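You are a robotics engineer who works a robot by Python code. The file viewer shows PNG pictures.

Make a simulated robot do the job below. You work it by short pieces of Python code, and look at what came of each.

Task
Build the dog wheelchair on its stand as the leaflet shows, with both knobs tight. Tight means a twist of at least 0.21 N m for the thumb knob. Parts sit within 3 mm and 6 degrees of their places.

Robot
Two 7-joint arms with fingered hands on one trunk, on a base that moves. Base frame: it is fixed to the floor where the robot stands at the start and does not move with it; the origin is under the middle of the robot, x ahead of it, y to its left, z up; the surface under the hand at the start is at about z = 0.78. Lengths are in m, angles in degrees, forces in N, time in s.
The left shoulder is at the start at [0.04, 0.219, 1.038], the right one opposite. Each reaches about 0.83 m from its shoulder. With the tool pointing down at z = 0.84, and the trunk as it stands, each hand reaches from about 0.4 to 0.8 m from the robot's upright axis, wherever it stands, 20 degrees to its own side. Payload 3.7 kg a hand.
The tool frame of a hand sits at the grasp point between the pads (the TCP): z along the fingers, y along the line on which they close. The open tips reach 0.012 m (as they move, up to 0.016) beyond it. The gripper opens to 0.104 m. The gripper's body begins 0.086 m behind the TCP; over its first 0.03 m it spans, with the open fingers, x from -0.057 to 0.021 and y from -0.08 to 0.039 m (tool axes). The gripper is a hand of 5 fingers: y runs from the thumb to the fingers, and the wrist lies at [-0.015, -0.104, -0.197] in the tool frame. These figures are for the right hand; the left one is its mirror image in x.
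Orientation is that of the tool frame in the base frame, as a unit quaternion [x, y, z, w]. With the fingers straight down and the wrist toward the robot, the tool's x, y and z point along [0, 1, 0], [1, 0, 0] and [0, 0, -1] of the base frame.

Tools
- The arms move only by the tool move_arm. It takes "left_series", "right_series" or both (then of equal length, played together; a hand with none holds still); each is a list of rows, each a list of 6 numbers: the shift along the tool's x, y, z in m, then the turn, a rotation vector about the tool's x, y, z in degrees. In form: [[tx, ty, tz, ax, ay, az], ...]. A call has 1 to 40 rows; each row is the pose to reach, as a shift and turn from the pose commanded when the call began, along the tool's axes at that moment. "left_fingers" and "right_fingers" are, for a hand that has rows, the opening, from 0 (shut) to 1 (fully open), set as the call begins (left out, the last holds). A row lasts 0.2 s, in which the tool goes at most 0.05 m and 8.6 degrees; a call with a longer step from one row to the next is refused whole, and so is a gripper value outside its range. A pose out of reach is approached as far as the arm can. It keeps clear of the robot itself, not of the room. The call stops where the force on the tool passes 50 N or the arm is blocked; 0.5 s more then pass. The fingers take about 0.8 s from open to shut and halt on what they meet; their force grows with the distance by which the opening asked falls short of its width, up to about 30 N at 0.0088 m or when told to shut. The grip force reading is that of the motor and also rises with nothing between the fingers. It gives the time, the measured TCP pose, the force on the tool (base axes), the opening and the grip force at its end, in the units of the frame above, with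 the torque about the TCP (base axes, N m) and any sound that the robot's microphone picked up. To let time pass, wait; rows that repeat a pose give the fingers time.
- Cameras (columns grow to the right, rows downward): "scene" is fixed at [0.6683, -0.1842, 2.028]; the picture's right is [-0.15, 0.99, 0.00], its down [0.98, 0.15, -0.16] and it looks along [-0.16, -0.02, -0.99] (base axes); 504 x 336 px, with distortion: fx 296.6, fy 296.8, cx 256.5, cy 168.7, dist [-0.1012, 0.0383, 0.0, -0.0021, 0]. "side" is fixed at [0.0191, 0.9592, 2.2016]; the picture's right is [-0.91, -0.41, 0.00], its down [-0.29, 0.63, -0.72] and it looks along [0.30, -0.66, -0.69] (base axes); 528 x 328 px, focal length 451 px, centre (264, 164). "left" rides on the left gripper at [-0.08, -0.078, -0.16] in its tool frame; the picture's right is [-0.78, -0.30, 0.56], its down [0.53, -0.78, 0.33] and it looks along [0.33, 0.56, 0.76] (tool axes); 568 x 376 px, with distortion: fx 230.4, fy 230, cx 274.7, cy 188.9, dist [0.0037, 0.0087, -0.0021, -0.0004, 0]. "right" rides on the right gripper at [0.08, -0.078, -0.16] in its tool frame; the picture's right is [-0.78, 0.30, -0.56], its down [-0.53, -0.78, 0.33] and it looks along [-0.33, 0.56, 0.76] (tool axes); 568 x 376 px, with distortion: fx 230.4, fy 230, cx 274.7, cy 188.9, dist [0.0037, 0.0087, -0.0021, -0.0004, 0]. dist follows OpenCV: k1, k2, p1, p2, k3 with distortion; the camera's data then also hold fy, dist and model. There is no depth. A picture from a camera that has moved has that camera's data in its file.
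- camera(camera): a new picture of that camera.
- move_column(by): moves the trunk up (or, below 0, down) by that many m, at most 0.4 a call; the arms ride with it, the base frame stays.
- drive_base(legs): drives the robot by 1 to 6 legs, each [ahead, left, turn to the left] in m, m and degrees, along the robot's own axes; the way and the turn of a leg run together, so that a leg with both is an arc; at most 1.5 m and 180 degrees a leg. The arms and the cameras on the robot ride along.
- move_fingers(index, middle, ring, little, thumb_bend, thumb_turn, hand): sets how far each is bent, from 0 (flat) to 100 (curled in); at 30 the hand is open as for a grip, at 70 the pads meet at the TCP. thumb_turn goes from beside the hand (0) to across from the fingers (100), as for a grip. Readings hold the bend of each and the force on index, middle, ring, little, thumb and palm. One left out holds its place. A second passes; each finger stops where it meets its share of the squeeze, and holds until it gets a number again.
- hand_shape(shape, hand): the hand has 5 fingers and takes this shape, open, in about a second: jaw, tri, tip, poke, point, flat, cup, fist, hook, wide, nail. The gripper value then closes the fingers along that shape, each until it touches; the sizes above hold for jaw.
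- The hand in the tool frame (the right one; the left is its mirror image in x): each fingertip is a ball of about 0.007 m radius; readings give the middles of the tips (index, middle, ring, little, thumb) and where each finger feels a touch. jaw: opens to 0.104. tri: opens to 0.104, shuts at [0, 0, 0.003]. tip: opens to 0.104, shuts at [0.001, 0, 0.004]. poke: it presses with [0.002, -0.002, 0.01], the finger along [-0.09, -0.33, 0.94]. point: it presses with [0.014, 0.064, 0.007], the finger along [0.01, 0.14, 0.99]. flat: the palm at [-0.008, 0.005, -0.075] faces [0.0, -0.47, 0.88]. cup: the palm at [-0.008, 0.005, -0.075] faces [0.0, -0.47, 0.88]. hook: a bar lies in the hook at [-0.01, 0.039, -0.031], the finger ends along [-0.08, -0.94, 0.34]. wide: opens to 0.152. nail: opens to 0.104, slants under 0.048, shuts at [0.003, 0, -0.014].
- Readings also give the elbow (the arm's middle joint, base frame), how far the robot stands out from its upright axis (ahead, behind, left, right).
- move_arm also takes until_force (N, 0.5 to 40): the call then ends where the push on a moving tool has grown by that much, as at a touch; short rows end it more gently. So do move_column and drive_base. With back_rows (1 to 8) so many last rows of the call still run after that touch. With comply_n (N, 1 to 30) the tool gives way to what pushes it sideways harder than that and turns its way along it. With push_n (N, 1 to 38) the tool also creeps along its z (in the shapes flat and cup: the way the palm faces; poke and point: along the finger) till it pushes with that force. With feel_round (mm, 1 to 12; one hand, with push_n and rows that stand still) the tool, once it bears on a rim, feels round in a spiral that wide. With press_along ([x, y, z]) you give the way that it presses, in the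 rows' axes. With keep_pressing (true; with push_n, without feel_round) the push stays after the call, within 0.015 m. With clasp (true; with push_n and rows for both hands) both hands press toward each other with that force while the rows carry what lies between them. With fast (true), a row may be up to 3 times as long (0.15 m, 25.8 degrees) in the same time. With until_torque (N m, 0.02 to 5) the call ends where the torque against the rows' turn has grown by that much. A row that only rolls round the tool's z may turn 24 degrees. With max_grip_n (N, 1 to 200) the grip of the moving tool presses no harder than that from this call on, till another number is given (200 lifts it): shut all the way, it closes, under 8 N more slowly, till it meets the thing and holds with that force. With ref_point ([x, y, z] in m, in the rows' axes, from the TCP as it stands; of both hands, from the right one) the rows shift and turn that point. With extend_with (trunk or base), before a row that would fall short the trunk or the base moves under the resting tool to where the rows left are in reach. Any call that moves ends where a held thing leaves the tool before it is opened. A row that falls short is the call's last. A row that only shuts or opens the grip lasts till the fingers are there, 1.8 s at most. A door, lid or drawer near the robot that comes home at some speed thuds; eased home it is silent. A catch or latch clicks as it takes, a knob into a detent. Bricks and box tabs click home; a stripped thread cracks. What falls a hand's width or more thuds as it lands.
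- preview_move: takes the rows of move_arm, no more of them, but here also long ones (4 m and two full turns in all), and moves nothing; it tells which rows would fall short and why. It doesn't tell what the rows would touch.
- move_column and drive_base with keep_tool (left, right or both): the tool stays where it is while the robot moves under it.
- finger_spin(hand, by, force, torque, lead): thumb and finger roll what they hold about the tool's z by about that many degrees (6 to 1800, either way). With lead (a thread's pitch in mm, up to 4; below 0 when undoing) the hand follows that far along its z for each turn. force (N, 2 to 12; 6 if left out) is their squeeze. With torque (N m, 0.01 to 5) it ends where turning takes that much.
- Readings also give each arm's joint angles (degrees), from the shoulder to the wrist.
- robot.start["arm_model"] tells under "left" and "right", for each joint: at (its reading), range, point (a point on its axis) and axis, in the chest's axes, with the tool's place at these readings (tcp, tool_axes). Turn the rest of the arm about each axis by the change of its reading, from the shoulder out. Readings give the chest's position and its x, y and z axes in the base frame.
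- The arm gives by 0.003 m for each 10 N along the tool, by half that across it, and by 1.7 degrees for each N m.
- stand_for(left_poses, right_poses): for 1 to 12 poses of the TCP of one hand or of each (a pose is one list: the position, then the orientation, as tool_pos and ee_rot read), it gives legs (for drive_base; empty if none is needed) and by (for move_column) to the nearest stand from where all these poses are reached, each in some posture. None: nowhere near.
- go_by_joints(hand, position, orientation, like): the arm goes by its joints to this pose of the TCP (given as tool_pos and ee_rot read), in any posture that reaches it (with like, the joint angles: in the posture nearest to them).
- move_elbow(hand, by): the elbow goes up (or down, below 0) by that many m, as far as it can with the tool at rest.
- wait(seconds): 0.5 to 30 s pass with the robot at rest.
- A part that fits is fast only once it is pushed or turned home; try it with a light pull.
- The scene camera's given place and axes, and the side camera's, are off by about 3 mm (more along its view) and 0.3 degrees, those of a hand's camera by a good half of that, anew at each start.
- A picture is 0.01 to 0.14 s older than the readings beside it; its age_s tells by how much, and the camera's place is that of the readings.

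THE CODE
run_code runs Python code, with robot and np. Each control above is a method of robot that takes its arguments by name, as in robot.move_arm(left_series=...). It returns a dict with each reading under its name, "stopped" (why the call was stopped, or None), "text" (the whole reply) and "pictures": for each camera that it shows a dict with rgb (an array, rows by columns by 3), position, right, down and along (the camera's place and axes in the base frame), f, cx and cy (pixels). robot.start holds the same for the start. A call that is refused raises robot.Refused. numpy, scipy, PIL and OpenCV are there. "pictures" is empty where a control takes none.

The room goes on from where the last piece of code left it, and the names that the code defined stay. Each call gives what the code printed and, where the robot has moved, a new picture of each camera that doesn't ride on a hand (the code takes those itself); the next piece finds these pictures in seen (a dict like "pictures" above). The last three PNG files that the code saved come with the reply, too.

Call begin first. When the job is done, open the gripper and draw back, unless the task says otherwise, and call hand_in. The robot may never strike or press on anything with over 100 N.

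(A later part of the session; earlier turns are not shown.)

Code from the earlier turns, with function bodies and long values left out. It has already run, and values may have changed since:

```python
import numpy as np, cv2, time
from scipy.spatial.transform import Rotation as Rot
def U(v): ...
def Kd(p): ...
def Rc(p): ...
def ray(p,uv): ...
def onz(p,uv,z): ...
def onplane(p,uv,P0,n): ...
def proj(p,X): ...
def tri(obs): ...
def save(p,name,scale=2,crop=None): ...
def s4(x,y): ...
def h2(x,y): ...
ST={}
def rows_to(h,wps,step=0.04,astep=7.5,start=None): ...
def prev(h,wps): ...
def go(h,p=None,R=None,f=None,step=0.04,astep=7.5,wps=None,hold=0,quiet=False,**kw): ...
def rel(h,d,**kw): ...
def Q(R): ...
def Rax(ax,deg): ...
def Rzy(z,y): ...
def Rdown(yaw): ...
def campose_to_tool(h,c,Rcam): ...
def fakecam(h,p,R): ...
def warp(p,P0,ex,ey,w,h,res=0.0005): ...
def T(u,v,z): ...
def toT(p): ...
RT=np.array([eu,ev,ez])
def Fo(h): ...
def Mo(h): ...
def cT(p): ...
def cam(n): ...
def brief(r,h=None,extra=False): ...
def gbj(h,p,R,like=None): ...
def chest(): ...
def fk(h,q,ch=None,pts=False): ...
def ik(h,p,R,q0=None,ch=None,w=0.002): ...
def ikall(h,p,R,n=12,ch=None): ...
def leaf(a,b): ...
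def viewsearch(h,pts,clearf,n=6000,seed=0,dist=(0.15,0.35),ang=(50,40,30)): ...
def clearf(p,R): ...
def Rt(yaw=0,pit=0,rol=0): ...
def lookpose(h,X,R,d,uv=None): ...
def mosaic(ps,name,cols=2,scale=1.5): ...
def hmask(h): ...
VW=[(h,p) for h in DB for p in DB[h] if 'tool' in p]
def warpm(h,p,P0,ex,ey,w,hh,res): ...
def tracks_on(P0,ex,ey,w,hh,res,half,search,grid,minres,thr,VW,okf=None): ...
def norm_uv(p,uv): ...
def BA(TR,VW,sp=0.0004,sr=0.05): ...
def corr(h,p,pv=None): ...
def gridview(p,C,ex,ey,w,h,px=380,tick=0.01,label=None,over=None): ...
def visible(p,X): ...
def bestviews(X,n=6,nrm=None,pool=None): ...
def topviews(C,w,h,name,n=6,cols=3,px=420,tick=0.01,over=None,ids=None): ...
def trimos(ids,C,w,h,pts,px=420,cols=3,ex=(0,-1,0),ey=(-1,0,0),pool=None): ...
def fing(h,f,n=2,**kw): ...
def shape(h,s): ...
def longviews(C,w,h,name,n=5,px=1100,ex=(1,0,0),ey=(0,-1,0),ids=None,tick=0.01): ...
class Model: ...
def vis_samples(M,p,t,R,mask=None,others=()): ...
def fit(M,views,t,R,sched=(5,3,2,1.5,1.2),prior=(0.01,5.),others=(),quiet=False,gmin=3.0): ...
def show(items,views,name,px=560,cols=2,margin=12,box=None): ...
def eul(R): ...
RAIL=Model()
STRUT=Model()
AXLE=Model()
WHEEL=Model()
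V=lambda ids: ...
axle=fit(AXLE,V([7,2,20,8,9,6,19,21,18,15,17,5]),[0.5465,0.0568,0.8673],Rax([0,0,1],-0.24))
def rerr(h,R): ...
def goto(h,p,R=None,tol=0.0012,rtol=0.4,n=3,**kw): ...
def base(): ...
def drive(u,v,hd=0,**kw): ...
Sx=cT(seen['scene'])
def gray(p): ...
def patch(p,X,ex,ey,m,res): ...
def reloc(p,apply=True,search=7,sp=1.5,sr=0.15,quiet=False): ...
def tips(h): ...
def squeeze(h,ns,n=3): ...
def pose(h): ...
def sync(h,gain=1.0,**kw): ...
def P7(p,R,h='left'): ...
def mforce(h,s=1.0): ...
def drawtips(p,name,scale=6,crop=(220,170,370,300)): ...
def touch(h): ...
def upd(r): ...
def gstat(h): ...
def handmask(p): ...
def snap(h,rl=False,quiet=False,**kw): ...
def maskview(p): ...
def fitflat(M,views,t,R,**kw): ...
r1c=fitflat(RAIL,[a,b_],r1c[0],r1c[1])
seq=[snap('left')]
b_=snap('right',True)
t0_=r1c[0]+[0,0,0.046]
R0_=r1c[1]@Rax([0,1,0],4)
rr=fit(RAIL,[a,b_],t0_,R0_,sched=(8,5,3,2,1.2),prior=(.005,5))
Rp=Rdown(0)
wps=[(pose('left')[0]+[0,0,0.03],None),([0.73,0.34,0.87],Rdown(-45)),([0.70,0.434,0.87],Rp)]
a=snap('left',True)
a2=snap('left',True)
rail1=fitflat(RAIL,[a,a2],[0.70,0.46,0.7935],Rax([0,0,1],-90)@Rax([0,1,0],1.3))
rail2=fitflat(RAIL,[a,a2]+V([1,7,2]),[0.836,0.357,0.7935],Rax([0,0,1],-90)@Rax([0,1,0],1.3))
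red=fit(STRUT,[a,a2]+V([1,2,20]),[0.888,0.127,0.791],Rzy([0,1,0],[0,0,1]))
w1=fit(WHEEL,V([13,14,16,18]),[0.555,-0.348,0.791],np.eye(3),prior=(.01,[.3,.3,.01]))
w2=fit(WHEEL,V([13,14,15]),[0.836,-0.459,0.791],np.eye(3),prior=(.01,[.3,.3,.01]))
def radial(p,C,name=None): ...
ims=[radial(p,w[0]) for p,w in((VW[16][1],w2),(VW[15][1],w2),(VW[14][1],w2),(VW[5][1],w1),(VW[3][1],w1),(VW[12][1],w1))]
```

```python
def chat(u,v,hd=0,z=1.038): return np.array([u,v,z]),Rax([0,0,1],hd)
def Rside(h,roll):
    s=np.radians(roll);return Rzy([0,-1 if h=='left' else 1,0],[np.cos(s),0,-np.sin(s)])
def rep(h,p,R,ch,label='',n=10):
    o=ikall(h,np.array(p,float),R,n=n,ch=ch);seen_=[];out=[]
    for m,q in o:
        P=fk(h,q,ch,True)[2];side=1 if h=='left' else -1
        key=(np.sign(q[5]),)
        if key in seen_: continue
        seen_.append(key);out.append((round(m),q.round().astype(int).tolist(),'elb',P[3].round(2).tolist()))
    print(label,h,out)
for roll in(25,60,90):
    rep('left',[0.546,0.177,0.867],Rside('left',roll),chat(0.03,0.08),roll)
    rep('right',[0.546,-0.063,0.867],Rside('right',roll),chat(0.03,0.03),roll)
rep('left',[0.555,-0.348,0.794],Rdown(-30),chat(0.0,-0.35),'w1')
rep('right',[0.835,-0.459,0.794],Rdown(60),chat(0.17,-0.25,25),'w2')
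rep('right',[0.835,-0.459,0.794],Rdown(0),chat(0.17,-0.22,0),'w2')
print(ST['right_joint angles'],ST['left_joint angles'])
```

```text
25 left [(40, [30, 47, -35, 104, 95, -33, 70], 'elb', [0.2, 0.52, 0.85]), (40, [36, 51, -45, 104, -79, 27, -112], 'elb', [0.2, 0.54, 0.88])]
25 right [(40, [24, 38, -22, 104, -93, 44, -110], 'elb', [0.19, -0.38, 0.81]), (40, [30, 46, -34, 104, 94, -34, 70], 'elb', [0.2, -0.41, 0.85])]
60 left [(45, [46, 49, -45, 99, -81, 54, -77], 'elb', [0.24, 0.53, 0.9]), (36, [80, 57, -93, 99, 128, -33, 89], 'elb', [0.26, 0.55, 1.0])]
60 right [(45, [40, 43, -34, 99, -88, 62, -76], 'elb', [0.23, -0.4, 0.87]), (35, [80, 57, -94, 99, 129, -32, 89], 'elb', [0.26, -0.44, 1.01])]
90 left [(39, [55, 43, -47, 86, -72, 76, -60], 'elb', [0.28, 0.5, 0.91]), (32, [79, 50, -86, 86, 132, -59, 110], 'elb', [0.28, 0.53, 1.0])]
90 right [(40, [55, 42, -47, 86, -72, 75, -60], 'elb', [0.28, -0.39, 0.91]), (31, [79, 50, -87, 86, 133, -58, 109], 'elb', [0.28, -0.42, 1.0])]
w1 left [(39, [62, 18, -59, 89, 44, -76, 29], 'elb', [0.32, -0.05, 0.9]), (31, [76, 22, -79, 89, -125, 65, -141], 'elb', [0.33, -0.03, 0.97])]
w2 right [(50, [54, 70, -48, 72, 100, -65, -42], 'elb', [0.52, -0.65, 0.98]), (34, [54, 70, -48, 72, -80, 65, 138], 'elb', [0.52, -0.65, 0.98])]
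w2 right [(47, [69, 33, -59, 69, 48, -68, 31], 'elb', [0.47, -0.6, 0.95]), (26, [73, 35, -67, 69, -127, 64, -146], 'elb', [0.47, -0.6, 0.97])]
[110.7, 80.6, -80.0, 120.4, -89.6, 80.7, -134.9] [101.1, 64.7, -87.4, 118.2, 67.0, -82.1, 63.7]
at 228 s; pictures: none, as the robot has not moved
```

```python
go('left',[0.62,0.30,1.02],Rt(0,0,0),quiet=True)
go('right',[0.60,-0.2,1.08],Rt(0,0,10),quiet=True)
drive(0.0,-0.35)
p,R=pose('right');q,e=ik('right',p,R,[75,40,-55,95,70,-80,30]);print(q,e,ST['right_joint angles'])
try:
    r=upd(robot.go_by_joints(hand='right',position=P7(p,R,'right')[:3],orientation=P7(p,R)[3:],like=[float(x) for x in q]));brief(r,'right',True)
except robot.Refused as e: print('refused',e)
shape('left','tip');fing('left',0.55,3)
Rg=Rdown(-30)
goto('left',[0.555,-0.348,0.90],Rg)
a=sync('left');save(maskview(a),'a.png',2)
```

```text
base [-0.0007 -0.3511  0.7   ] None
[  90.8358   60.2198  -43.2864  101.9988   82.3278 -102.3313   40.208 ] 3.5894254963182752e-06 [115.2, 66.8, -75.8, 102.6, -87.6, 89.4, -138.7]
right t 239.8 pos [ 0.4645 -0.652   1.0791] F [-0.3  1.   0. ] M [0.02 0.01 0.03] gap 0.0985 grip 0.1 ff [0.0, 0.1, 0.0, 0.0, 0.0, 0.0] stop: None
   R [[-0.006, 0.984, 0.176], [1.0, 0.006, -0.002], [-0.003, 0.176, -0.984]] joints [91.6, 61.5, -44.8, 102.8, 83.3, -101.2, 40.7] elbow [ 0.2099 -0.8413  1.0601]
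left at [ 0.5548 -0.3475  0.9007] err mm [-0.2  0.5  0.7] deg [-0.2  0.2 -0.2] F [-0.1 -0.   0.3] gap 0.0588 stop None q [94, 23, -85, 89, 71, -67, 39]
reloc left n 25 med 0.06 dx [ 0.53  0.37 -0.32  0.02 -0.04 -0.03]
  tcp shift [ 0.7  0.4 -0.2] OFF [-1.   0.4 -0.2]
at 245 s; pictures: scene, side, a.png
```

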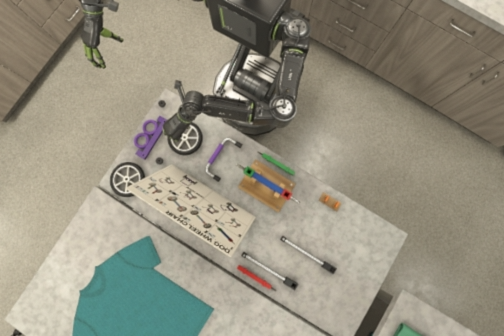

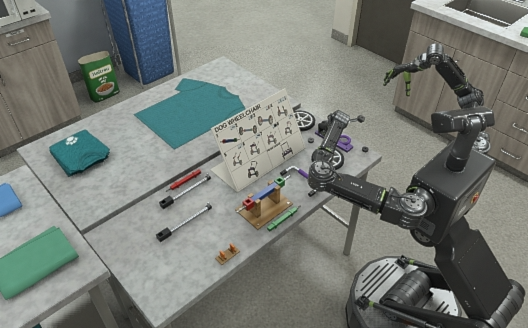

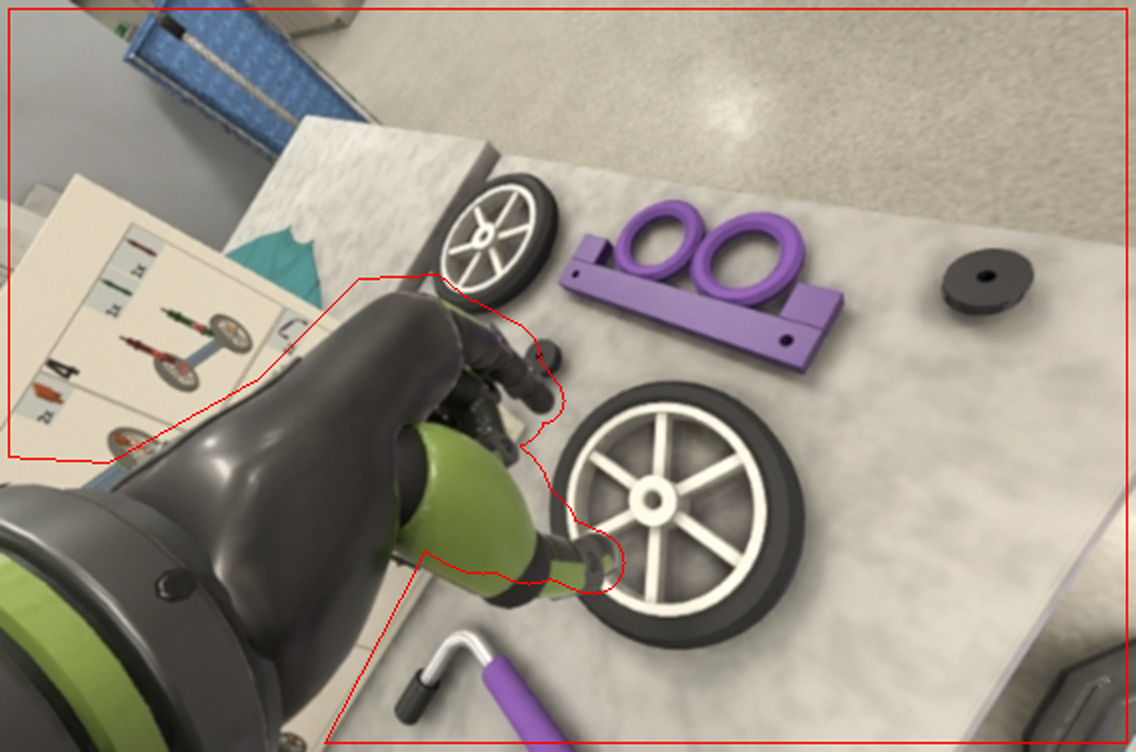

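```python
print(tips('left'),ST['left_bend'])
w1=fit(WHEEL,[a],w1[0],np.eye(3),prior=([.01,.01,.0003],[.3,.3,.01]))
fing('left',0.5,4);print(tips('left'))
g=w1[0]
goto('left',[g[0],g[1],0.825],Rg)
goto('left',[g[0],g[1],0.7945],Rg,step=0.006,until_force=3);gstat('left')
a=snap('left')
fing('left',0.36,3);gstat('left');squeeze('left',[4],6)
b_=snap('left');mosaic([x['rgb'][120:330,190:430] for x in(a,b_)],'a.png',2,3)
```

```text
[[0, 36, 4], [9, -4, -46], [25, -7, -55], [36, -8, -62], [-1, -37, 3]] [47.0, 93.0, 95.0, 96.0, 47.0, 100.0]
fit n 189 med 0.12 inl 0.95 t [ 0.5546 -0.3476  0.7914] d [-0.34  0.58  0.26 -0.   -0.23  0.  ] sd [0.09 0.07 0.21 0.23 0.19 0.01]
[[-1, 33, 4], [9, -4, -46], [25, -7, -55], [36, -8, -62], [0, -34, 3]]
left at [ 0.5545 -0.3483  0.8255] err mm [-0.  -0.7  0.5] deg [ 0.2 -0.2  0.3] F [0.2 0.6 0.7] gap 0.0519 stop None q [89, 23, -91, 91, 64, -60, 44]
left at [ 0.5555 -0.3469  0.794 ] err mm [ 0.9  0.7 -0.5] deg [-0.  -0.2  0.3] F [ 0.6 -0.6 -0.8] gap 0.0519 stop None q [85, 23, -92, 90, 60, -58, 45]
left t 251.7 z 0.794 gap 0.0519 ff [0.0, 0.0, 0.0, 0.0, 0.1] tips [[-1, 33, 4], [9, -4, -46], [0, -34, 3]] touch None F [ 0.6 -0.6 -0.8] M [ 0.   -0.01 -0.01] 
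left t 253.1 z 0.794 gap 0.0373 ff [0.0, 0.1, 0.0, 0.0, 0.0] tips [[0, 26, 3], [9, -4, -46], [1, -27, 3]] touch None F [ 0.   0.2 -0.9] M [-0.01  0.01  0.01] 
left t 255.1 z 0.7943 gap 0.0207 ff [4.1, 0.0, 0.1, 0.0, 3.7] tips [[-1, 16, 5], [8, -4, -54], [-1, -21, 3]] touch [[-1.5, 12.1, 5.3], [-0.8, -18.6, 2.4]] F [-0.5 -0.1  1.1] M [-0.   -0.02  0.03]
at 255 s; pictures: scene, side, a.png
```

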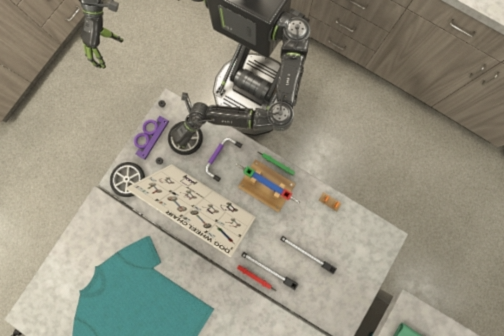

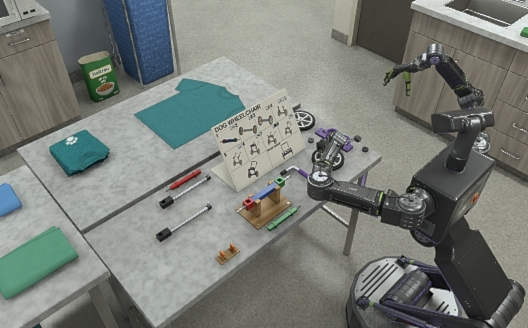

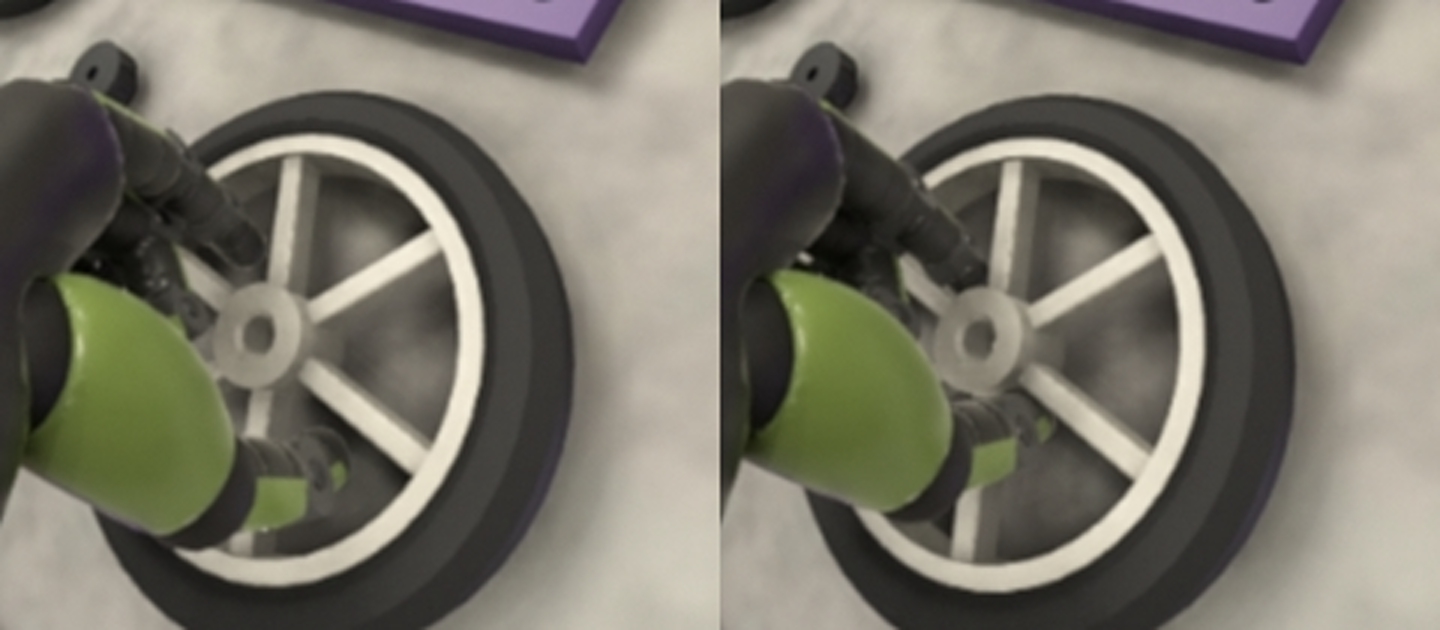

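```python
squeeze('left',[9,14])
def inhand(p,t,R):
    tp,tR=p['tool'];return tR.T@(t-tp),tR.T@R
def fromhand(h,tl,Rl,p=None):
    tp,tR=pose(h) if p is None else p['tool'];return tp+tR@tl,tR@Rl
a=snap('left');w=fit(WHEEL,[a],w1[0],np.eye(3),prior=(.005,[3,3,.01]));WH=inhand(a,*w);print(WH[0]*1e3,WH[1][:,2])
rel('left',[0,0,0.02],step=0.005,hold=2,quiet=True);gstat('left')
for i in range(2):
    print(mforce('left',1.5));gstat('left')
    a=snap('left');w=fit(WHEEL,[a],*fromhand('left',*WH),prior=(.005,[3,3,.01]));WH=inhand(a,*w);print(WH[0]*1e3,WH[1][:,2])
show([(WHEEL,*w)],[a],'a.png',px=700)
```

```text
left t 255.8 z 0.7938 gap 0.0214 ff [9.1, 0.1, 0.0, 0.0, 8.6] tips [[0, 16, 4], [9, -2, -58], [0, -20, 3]] touch [[0.2, 12.7, 4.0], [0.3, -17.6, 2.2]] F [-0.1 -0.  -0.4] M [-0.01 -0.   -0.01] 
left t 257.3 z 0.7938 gap 0.0181 ff [12.9, 0.1, 0.0, 0.0, 12.5] tips [[-1, 15, 3], [9, -2, -59], [0, -20, 2]] touch [[-0.1, 11.7, 3.8], [-0.3, -16.2, 2.8]] F [ 0.2 -0.9  0.3] M [-0.02  0.   -0.04] 
fit n 127 med 0.23 inl 0.69 t [ 0.553  -0.3478  0.7929] d [-1.61 -0.2   1.49  0.02 -0.2  -0.  ] sd [0.14 0.07 0.17 0.22 0.31 0.01]
[ 1.0627 -1.638   0.8911] [-0.0007 -0.0003 -1.    ]
left t 258.6 z 0.8146 gap 0.0184 ff [14.7, 0.0, 0.1, 0.0, 15.0] tips [[-2, 16, 5], [9, -2, -59], [-1, -20, 4]] touch [[-2.4, 12.1, 3.0], [-0.9, -16.0, 3.9]] F [ 0.4  0.4 -0.9] M [ 0.05 -0.01  0.  ] 
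[-0.0585 -0.0677 -1.35  ]
left t 260.1 z 0.8147 gap 0.0184 ff [14.8, 0.0, 0.0, 0.0, 15.2] tips [[-2, 16, 4], [9, -2, -59], [-1, -20, 4]] touch [[-1.6, 11.1, 3.6], [-0.8, -16.0, 3.0]] F [-0.5  0.2 -1.1] M [-0.02 -0.02  0.  ] 
fit n 126 med 0.25 inl 0.65 t [ 0.5516 -0.3489  0.8112] d [-1.62 -1.24 -2.55 -0.2   0.54 -0.  ] sd [0.15 0.07 0.17 0.21 0.32 0.01]
[-0.8212 -2.4291  3.4401] [ 0.0071  0.0062 -1.    ]
[-0.0531  0.0754 -1.39  ]
left t 261.6 z 0.8147 gap 0.018 ff [14.2, 0.1, 0.1, 0.0, 14.8] tips [[0, 16, 5], [9, -2, -59], [-2, -20, 2]] touch [[-1.9, 11.8, 4.2], [-1.2, -15.8, 3.5]] F [-0.7  0.6 -1.9] M [ 0.   -0.03  0.01] 
fit n 129 med 0.2 inl 0.66 t [ 0.552  -0.3491  0.8114] d [ 0.44 -0.31  0.17  0.5   0.72 -0.  ] sd [0.15 0.07 0.17 0.22 0.3  0.01]
[-0.8734 -1.8971  3.2708] [ 0.0058  0.0214 -0.9998]
at 262 s; pictures: scene, side, a.png
```

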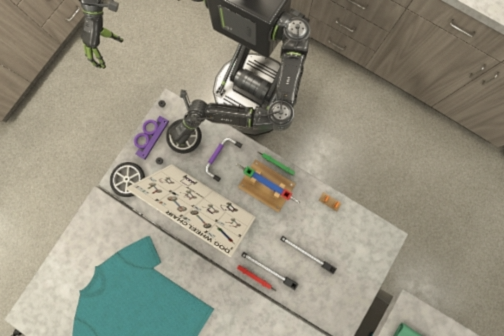

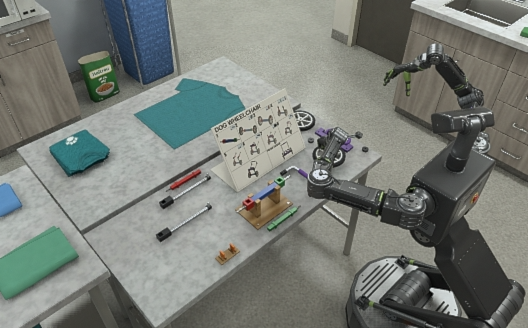

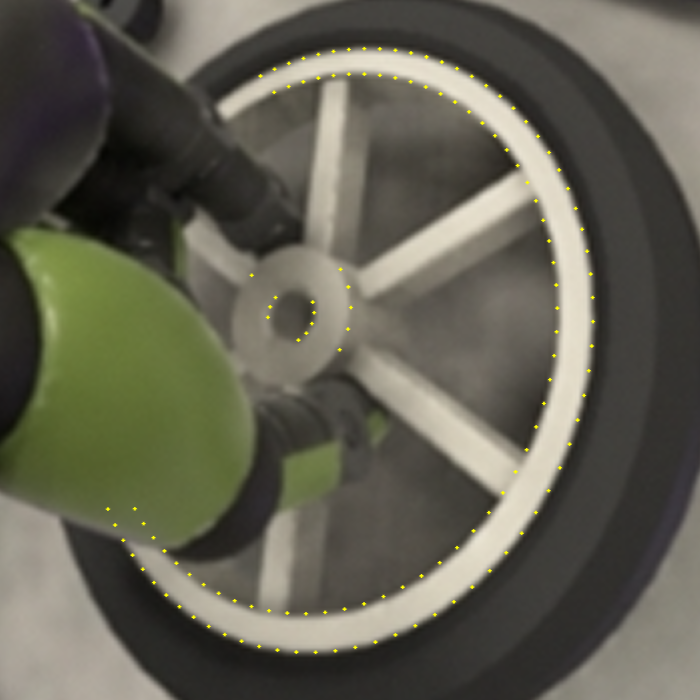

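```python
go('left',[0.53,-0.30,0.97],None,step=0.02,quiet=True);gstat('left')
drive(0.03,0.08);gstat('left');print(pose('left')[0],pose('right')[0])
Rw=Rax([0,0,1],-0.29)@Rside('left',70)
wps=[([0.546,0.30,0.98],None),([0.546,0.30,0.95],Rw),([0.546,0.25,0.867],Rw)]
prev('left',wps)
```

```text
left t 263.9 z 0.9683 gap 0.018 ff [14.5, 0.0, 0.1, 0.1, 15.0] tips [[0, 16, 5], [9, -2, -59], [-2, -20, 2]] touch [[-1.4, 12.1, 4.1], [-2.5, -15.6, 3.1]] F [ 1.  -0.7 -1.5] M [ 0.01 -0.01 -0.02] 
base [0.0337 0.0911 0.2   ] None
left t 267.0 z 0.9671 gap 0.018 ff [14.2, 0.1, 0.1, 0.1, 14.9] tips [[0, 16, 5], [9, -2, -59], [0, -20, 3]] touch [[-1.7, 12.4, 3.9], [-1.7, -15.2, 2.8]] F [-0.7  0.1 -1.7] M [-0.02 -0.01 -0.02] 
[0.5635 0.1411 0.9671] [ 0.4948 -0.2127  1.0789]
every row is in reach
left fingertips at the last pose, as now bent (base frame): [[0.606, 0.013, 0.853], [0.617, 0.077, 0.867], [0.604, 0.09, 0.863], [0.596, 0.1, 0.86], [0.595, 0.019, 0.887]]
at 267 s; pictures: scene, side
```

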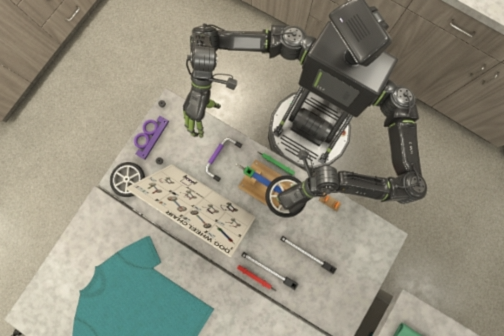

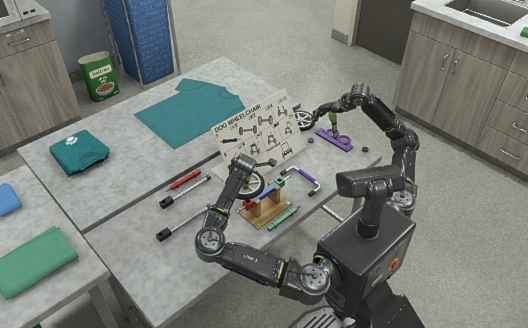

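```python
go('left',wps=wps[:2],step=0.025,astep=5,quiet=True);gstat('left');print(ST['left_joint angles'],RT@ST['left_elbow'])
goto('left',[0.546,0.245,0.875],Rw,step=0.02);gstat('left')
goto('right',[0.50,0.02,0.98],Rt(20,-5,25))
a=snap('left',True);b_=snap('right',True)
w=fit(WHEEL,[a],*fromhand('left',*WH,p=a),prior=(.005,[4,.01,4]));print(w[1][:,2])
w=fit(WHEEL,[a,b_],*w,prior=(.005,[4,.01,4]));print(w[1][:,2]);WH=inhand(a,*w);print(WH[0]*1e3,WH[1][:,2])
show([(WHEEL,*w),(AXLE,*axle)],[a,b_],'a.png',px=700)
mosaic([a,b_],'b.png',2,1.2)
```

```text
left t 274.0 z 0.9489 gap 0.0179 ff [14.7, 0.0, 0.0, 0.0, 15.2] tips [[0, 16, 5], [9, -2, -59], [-1, -19, 3]] touch [[-0.8, 11.8, 4.1], [-0.6, -14.9, 3.2]] F [ 0.1 -0.6 -0.7] M [-0.    0.01  0.  ] 
[81.1, 65.7, -77.1, 89.0, 133.8, -63.5, 92.8] [0.2182 0.5898 1.0209]
left at [0.5458 0.2446 0.8764] err mm [-0.2 -0.4  1.4] deg [-0.5  0.1  0.1] F [ 0.1  0.  -1.3] gap 0.0179 stop None q [72, 61, -79, 93, 130, -51, 92]
   * left_touch : [[-0.001, 0.0123, 0.0036], None, None, None, [-0.0009, -0.0145, 0.0029]]
left t 277.4 z 0.8764 gap 0.0179 ff [14.7, 0.0, 0.0, 0.1, 15.3] tips [[0, 16, 5], [9, -2, -59], [-1, -19, 3]] touch [[-1.0, 12.3, 3.6], [-0.9, -14.5, 2.9]] F [ 0.1  0.  -1.3] M [ 0.01 -0.01  0.01] 
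right at [0.4999 0.0203 0.9814] err mm [-0.1  0.3  1.4] deg [-0.1 -0.   0.1] F [-0.3 -0.  -0.9] gap 0.0985 stop None q [79, 40, -51, 107, 83, -84, 52]
   * left_touch : [[-0.0021, 0.0126, 0.0041], None, None, None, [-0.0008, -0.0151, 0.003]]
reloc left n 34 med 0.29 dx [ 1.88 -0.09  0.75  0.09  0.05  0.07]
reloc right n 159 med 0.11 dx [ 0.27 -0.31  0.36  0.04  0.04  0.09]
fit n 109 med 0.11 inl 0.68 t [0.5472 0.2414 0.8773] d [-1.09 -0.87 -0.7  -0.58  0.    0.46] sd [0.09 0.17 0.13 0.28 0.01 0.22]
[-0.0031  0.9992 -0.0387]
fit n 328 med 0.19 inl 0.79 t [0.5476 0.2425 0.8777] d [ 0.45  1.04  0.34 -0.21  0.    0.13] sd [0.06 0.09 0.06 0.1  0.01 0.12]
[-0.0054  0.9991 -0.0424]
[-0.1424 -1.7744  3.0969] [ 0.0202  0.0308 -0.9993]
at 282 s; pictures: scene, side, a.png, b.png
```

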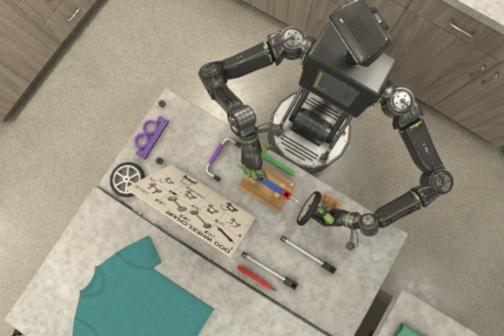

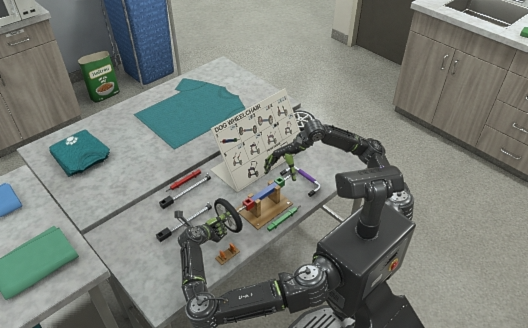

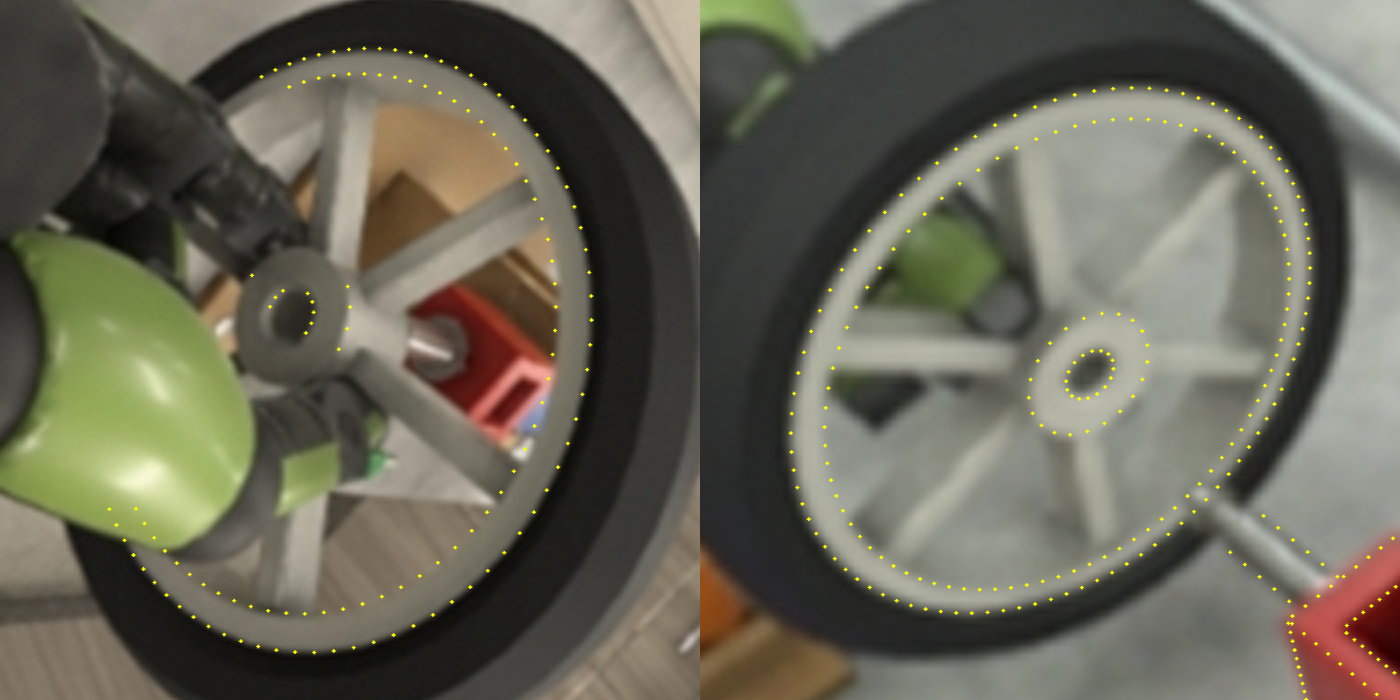

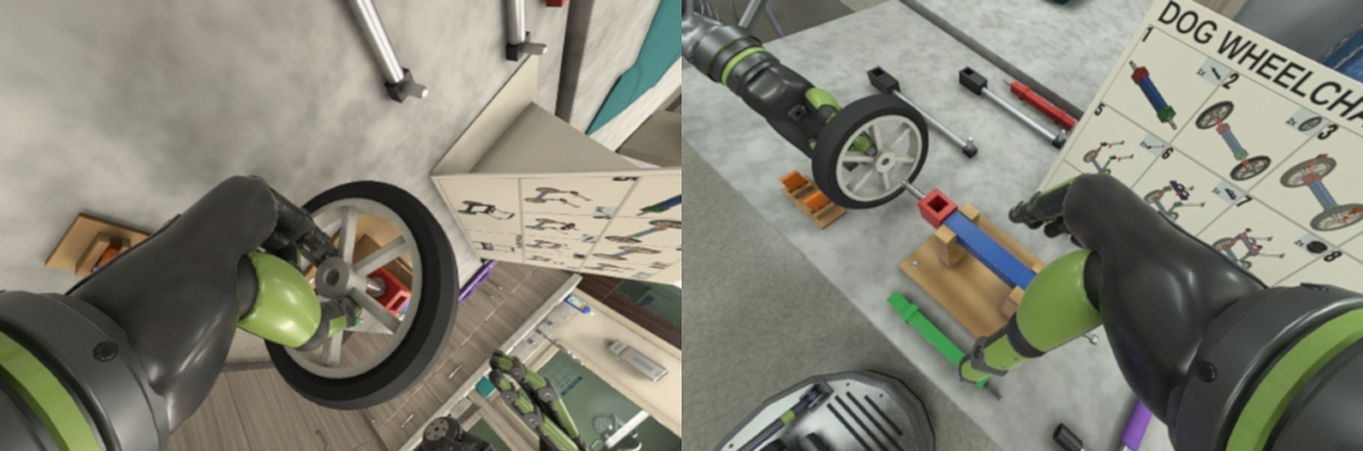

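```python
def rotbetween(a,b):
    a=U(a);b=U(b);c=np.cross(a,b);s=np.linalg.norm(c)
    return np.eye(3) if s<1e-9 else Rot.from_rotvec(c/s*np.arctan2(s,a@b)).as_matrix()
def delta(h,t_now,t_new,dR=None,**kw):
    """move so that the held point at t_now goes to t_new, turned by dR about it"""
    p,R=pose(h);dR=np.eye(3) if dR is None else dR
    kw.setdefault('hold',1);kw.setdefault('step',0.01);kw.setdefault('astep',4)
    return go(h,np.array(t_new)+dR@(p-np.array(t_now)),dR@R,quiet=True,**kw)
AY=U([0.0050,1,0]);AC=np.array([0.5460,0.0569,0.8672]);AX=np.cross(AY,[0,0,1])
def wheelmeas(h,other=True):
    global WH
    a=snap(h,True,quiet=True);vs=[a]
    if other: vs.append(snap('right' if h=='left' else 'left',True,quiet=True))
    w=fit(WHEEL,vs,*fromhand(h,*WH,p=a),prior=(.005,[4,.01,4]),quiet=True);WH=inhand(a,*w)
    ax=w[1][:,2]*np.sign(w[1][1,2]);d=w[0]-AC
    print('wheel along',round(d@AY,4),'off u,z mm',np.round([d@AX*1e3,d[2]*1e3],1),'tilt u,z deg',np.round(np.degrees([ax@AX,ax[2]]),1),'in hand',np.round(WH[0]*1e3,1))
    return w,ax,vs
w,ax,vs=wheelmeas('left')
for i in range(3):
    delta('left',w[0],AC+AY*0.163,rotbetween(ax,AY))
    w,ax,vs=wheelmeas('left')
    if np.linalg.norm(np.cross(w[0]-AC,AY))<0.0007 and np.degrees(np.linalg.norm(np.cross(ax,AY)))<0.7: break
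show([(WHEEL,*w),(AXLE,*axle)],vs,'a.png',px=700)
```

```text
wheel along 0.1857 off u,z mm [ 0.8 10.3] tilt u,z deg [-0.6 -2.5] in hand [-0.2 -1.8  2.9]
wheel along 0.1625 off u,z mm [-0.6  1.3] tilt u,z deg [0.  0.4] in hand [-0.7 -1.3  3.5]
wheel along 0.1627 off u,z mm [ 0.7 -0.9] tilt u,z deg [ 0.1 -0.2] in hand [-2.7 -0.4  3.2]
wheel along 0.1632 off u,z mm [0.  0.1] tilt u,z deg [-0.  -0.1] in hand [-0.7 -2.9  3.3]
at 284 s; pictures: scene, side, a.png
```

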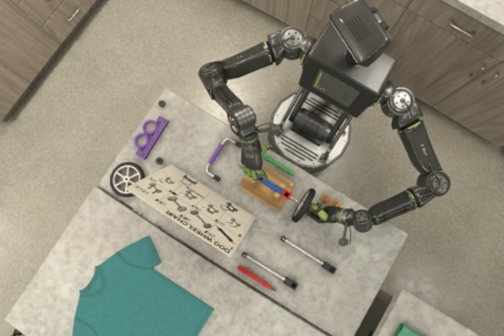

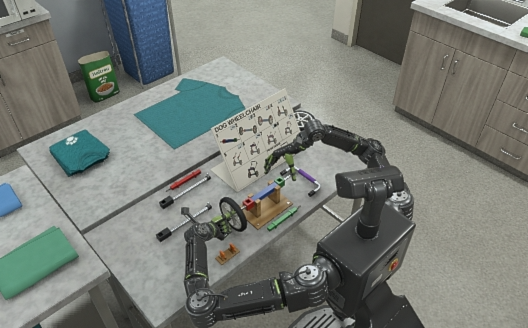

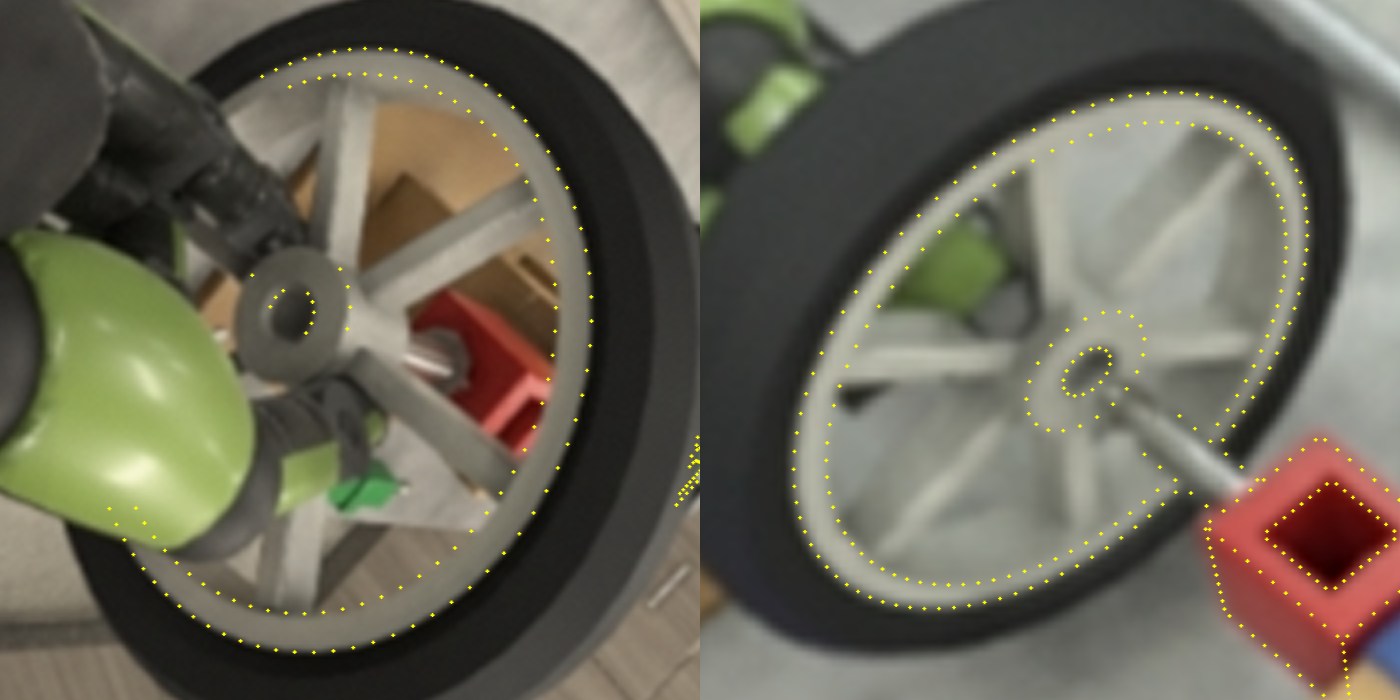

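```python
rel('left',-AY*0.018,step=0.003,until_force=4,quiet=True,hold=1);gstat('left')
w,ax,vs=wheelmeas('left')
if not ST['stopped']:
    rel('left',-AY*0.018,step=0.003,until_force=4,quiet=True,hold=1);gstat('left')
    w,ax,vs=wheelmeas('left')
print(mforce('left'))
show([(WHEEL,*w),(AXLE,*axle)],vs,'a.png',px=700)
```

```text
left t 286.1 z 0.8652 gap 0.0186 ff [15.6, 0.0, 0.1, 0.0, 15.4] tips [[-2, 16, 5], [9, -2, -59], [-1, -19, 3]] touch [[-1.9, 12.9, 3.2], [-2.4, -14.9, 2.6]] F [ 0.8 -0.5 -1.9] M [0.01 0.02 0.02] stopped in row 6 (left hand): the force on the tool changed by as much as was asked; the commanded pose now lies on the row's line, as far along as the tool got
wheel along 0.1508 off u,z mm [-0.1 -1. ] tilt u,z deg [ 0.2 -0.2] in hand [-1.9 -0.9  3.6]
[ 1.063  -0.3158 -2.71  ]
at 287 s; pictures: scene, side, a.png
```

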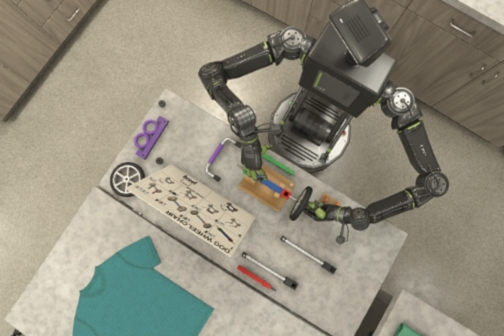

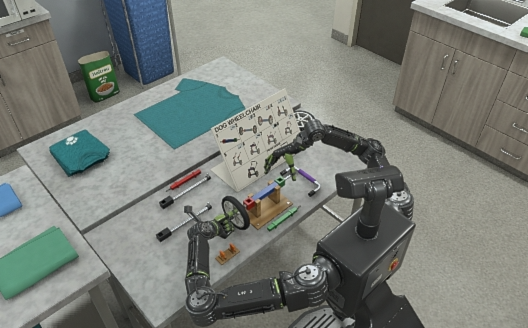

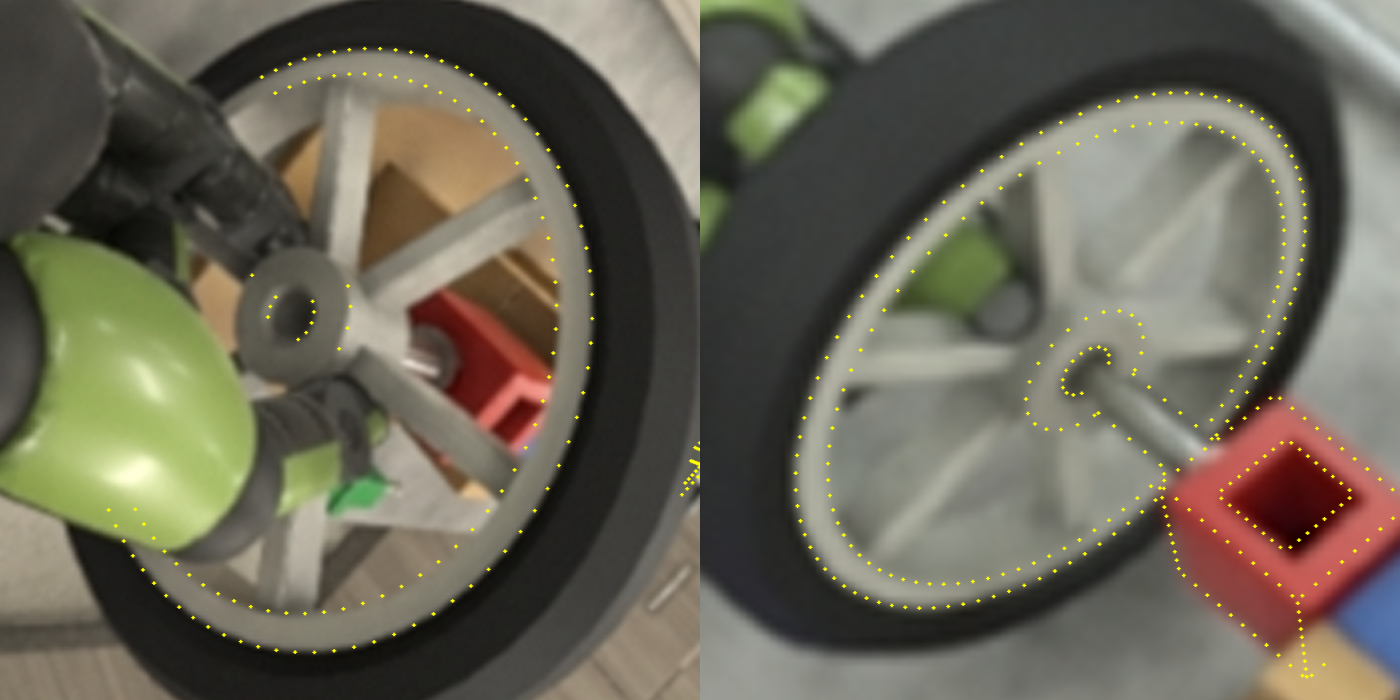

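```python
for p in (b_,vs[1]):
    print(p['position'],p['tool'][0]-p['tool0'][0])
    ax2=fit(AXLE,[p],*axle,prior=(.002,1),others=[(WHEEL,*w)]);
show([(AXLE,*axle)],[b_,vs[1]],'a.png',px=700)
```

```text
[0.4397 0.0024 1.1645] [ 0.0001 -0.0001  0.0003]
fit n 113 med 0.15 inl 0.96 t [0.5453 0.0553 0.8696] d [-0.69 -1.55  2.58  1.07 -0.1   0.38] sd [0.68 0.57 1.38 0.57 0.45 0.35]
[0.4396 0.0023 1.1646] [ 0.0001 -0.      0.0003]
fit n 112 med 0.17 inl 0.88 t [0.5457 0.0528 0.8697] d [-0.3  -4.1   2.72  1.57  0.02  0.92] sd [0.7  0.6  1.44 0.59 0.48 0.35]
at 287 s; pictures: a.png
```

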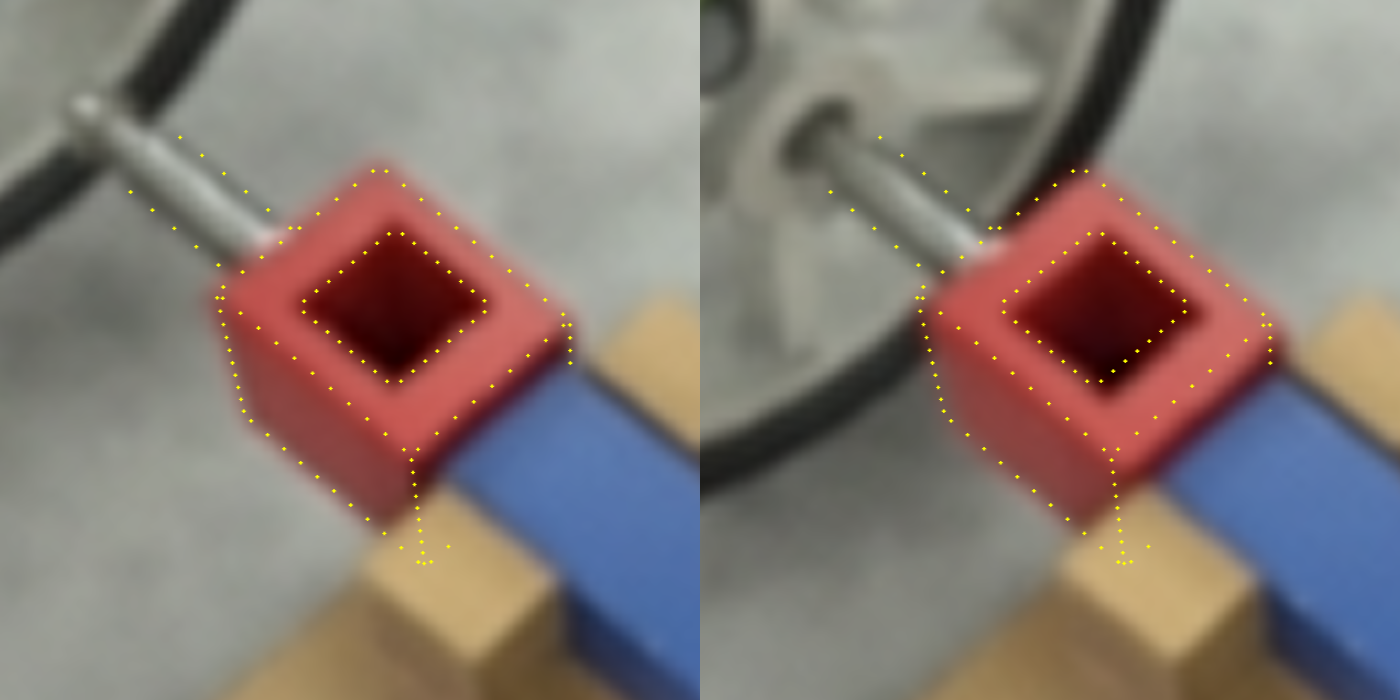

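```python
def mv(h,d,dR=None,hold=3,about=None,**kw):
    """pure relative move in table axes; gives the mean force over the resting rows"""
    p,R=pose(h);d=np.array(d,float)
    if dR is None: r=go(h,p+d,R,quiet=True,hold=hold,step=kw.pop('step',0.004),**kw)
    else:
        a=p if about is None else np.array(about);r=go(h,a+d+dR@(p-a),dR@R,quiet=True,hold=hold,step=kw.pop('step',0.004),astep=kw.pop('astep',2),**kw)
    return RT@np.array(r.get(h+'_mean force',r[h+'_force']))
def insert(h,ax,dist,W,flim=4,step=0.003,gain=0.0003,dead=0.5,hold=4,maxn=30,F=None):
    ax=U(ax);p0=pose(h)[0];W=np.array([0,0,-W]) if np.isscalar(W) else np.array(W)
    F=(mforce(h,0.8) if F is None else F)-W
    for i in range(maxn):
        lat=F-ax*(F@ax);n=np.linalg.norm(lat);c=lat*gain*max(0,1-dead/max(n,1e-6)*0.5) if n>dead else np.zeros(3)
        if np.linalg.norm(c)>0.001: c*=0.001/np.linalg.norm(c)
        gone=(pose(h)[0]-p0)@ax;s=min(step,dist-gone)
        if s<0.0003: break
        if n>3: s=0
        elif -F@ax>flim*0.4: s=min(s,0.001)
        F=mv(h,ax*s+c,hold=hold)-W
        print(i,'gone',round(((pose(h)[0]-p0)@ax)*1e3,1),'pos',pose(h)[0],'F',F.round(1),'ff',ST[h+'_finger forces'][:5],ST['stopped'] or '',ST.get('sound',''))
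        for k in ST:
            if ('sound' in k or 'heard' in k) and ST[k]: print('  SOUND',k,ST[k]);ST[k]=None
        if -F@ax>flim or ST['stopped']: break
    return F
F=insert('left',-AY,0.040,1.37,flim=4)
w,ax,vs=wheelmeas('left')
mosaic([vs[0]['rgb'][120:330,190:430],vs[1]['rgb'][60:270,60:300]],'a.png',2,3)
```

```text
0 gone 3.0 pos [0.5445 0.2085 0.8656] F [ 0.1  0.1 -1. ] ff [15.8, 0.0, 0.0, 0.0, 15.7]  
1 gone 6.3 pos [0.5448 0.2053 0.8639] F [ 0.1  0.3 -0.9] ff [15.9, 0.0, 0.0, 0.1, 15.5]  
2 gone 7.7 pos [0.5449 0.2038 0.8646] F [ 0.1  0.7 -0.6] ff [15.6, 0.0, 0.1, 0.1, 15.8]  
3 gone 11.7 pos [0.545  0.1998 0.8644] F [ 0.4  0.4 -0.9] ff [15.8, 0.0, 0.0, 0.1, 16.0]  
4 gone 14.9 pos [0.5446 0.1966 0.863 ] F [-0.1 -0.3 -0.2] ff [15.5, 0.1, 0.0, 0.0, 16.2]  
5 gone 17.2 pos [0.5454 0.1943 0.8638] F [-0.1 -0.   0.1] ff [15.0, 0.1, 0.0, 0.0, 15.6]  
6 gone 20.5 pos [0.5446 0.191  0.8647] F [ 0.3  0.1 -0.5] ff [15.7, 0.1, 0.0, 0.0, 15.6]  
7 gone 22.3 pos [0.5462 0.1893 0.8642] F [0.3 0.4 0. ] ff [15.5, 0.1, 0.0, 0.1, 16.1]  
8 gone 25.1 pos [0.5438 0.1864 0.8642] F [ 1.6  0.8 -0.8] ff [16.4, 0.1, 0.1, 0.0, 15.9]  
9 gone 27.1 pos [0.5443 0.1845 0.8636] F [1.2 0.5 0.4] ff [15.8, 0.0, 0.1, 0.0, 16.3]  
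10 gone 31.7 pos [0.5448 0.1798 0.865 ] F [ 0.8  0.2 -0.6] ff [16.0, 0.0, 0.1, 0.0, 15.8]  
11 gone 35.0 pos [0.5461 0.1765 0.8646] F [ 0.3  2.  -1.2] ff [16.7, 0.1, 0.1, 0.0, 16.0]  
12 gone 35.2 pos [0.5464 0.1763 0.8649] F [ 0.6  2.6 -1.3] ff [16.9, 0.1, 0.1, 0.1, 16.3]  
13 gone 34.0 pos [0.5452 0.1775 0.8645] F [0.7 4.6 0.2] ff [16.1, 0.0, 0.0, 0.0, 16.8]  
wheel along 0.1175 off u,z mm [-0.1 -2.4] tilt u,z deg [-0.1 -0.1] in hand [ 0.4 -1.   3.2]
at 304 s; pictures: scene, side, a.png
```

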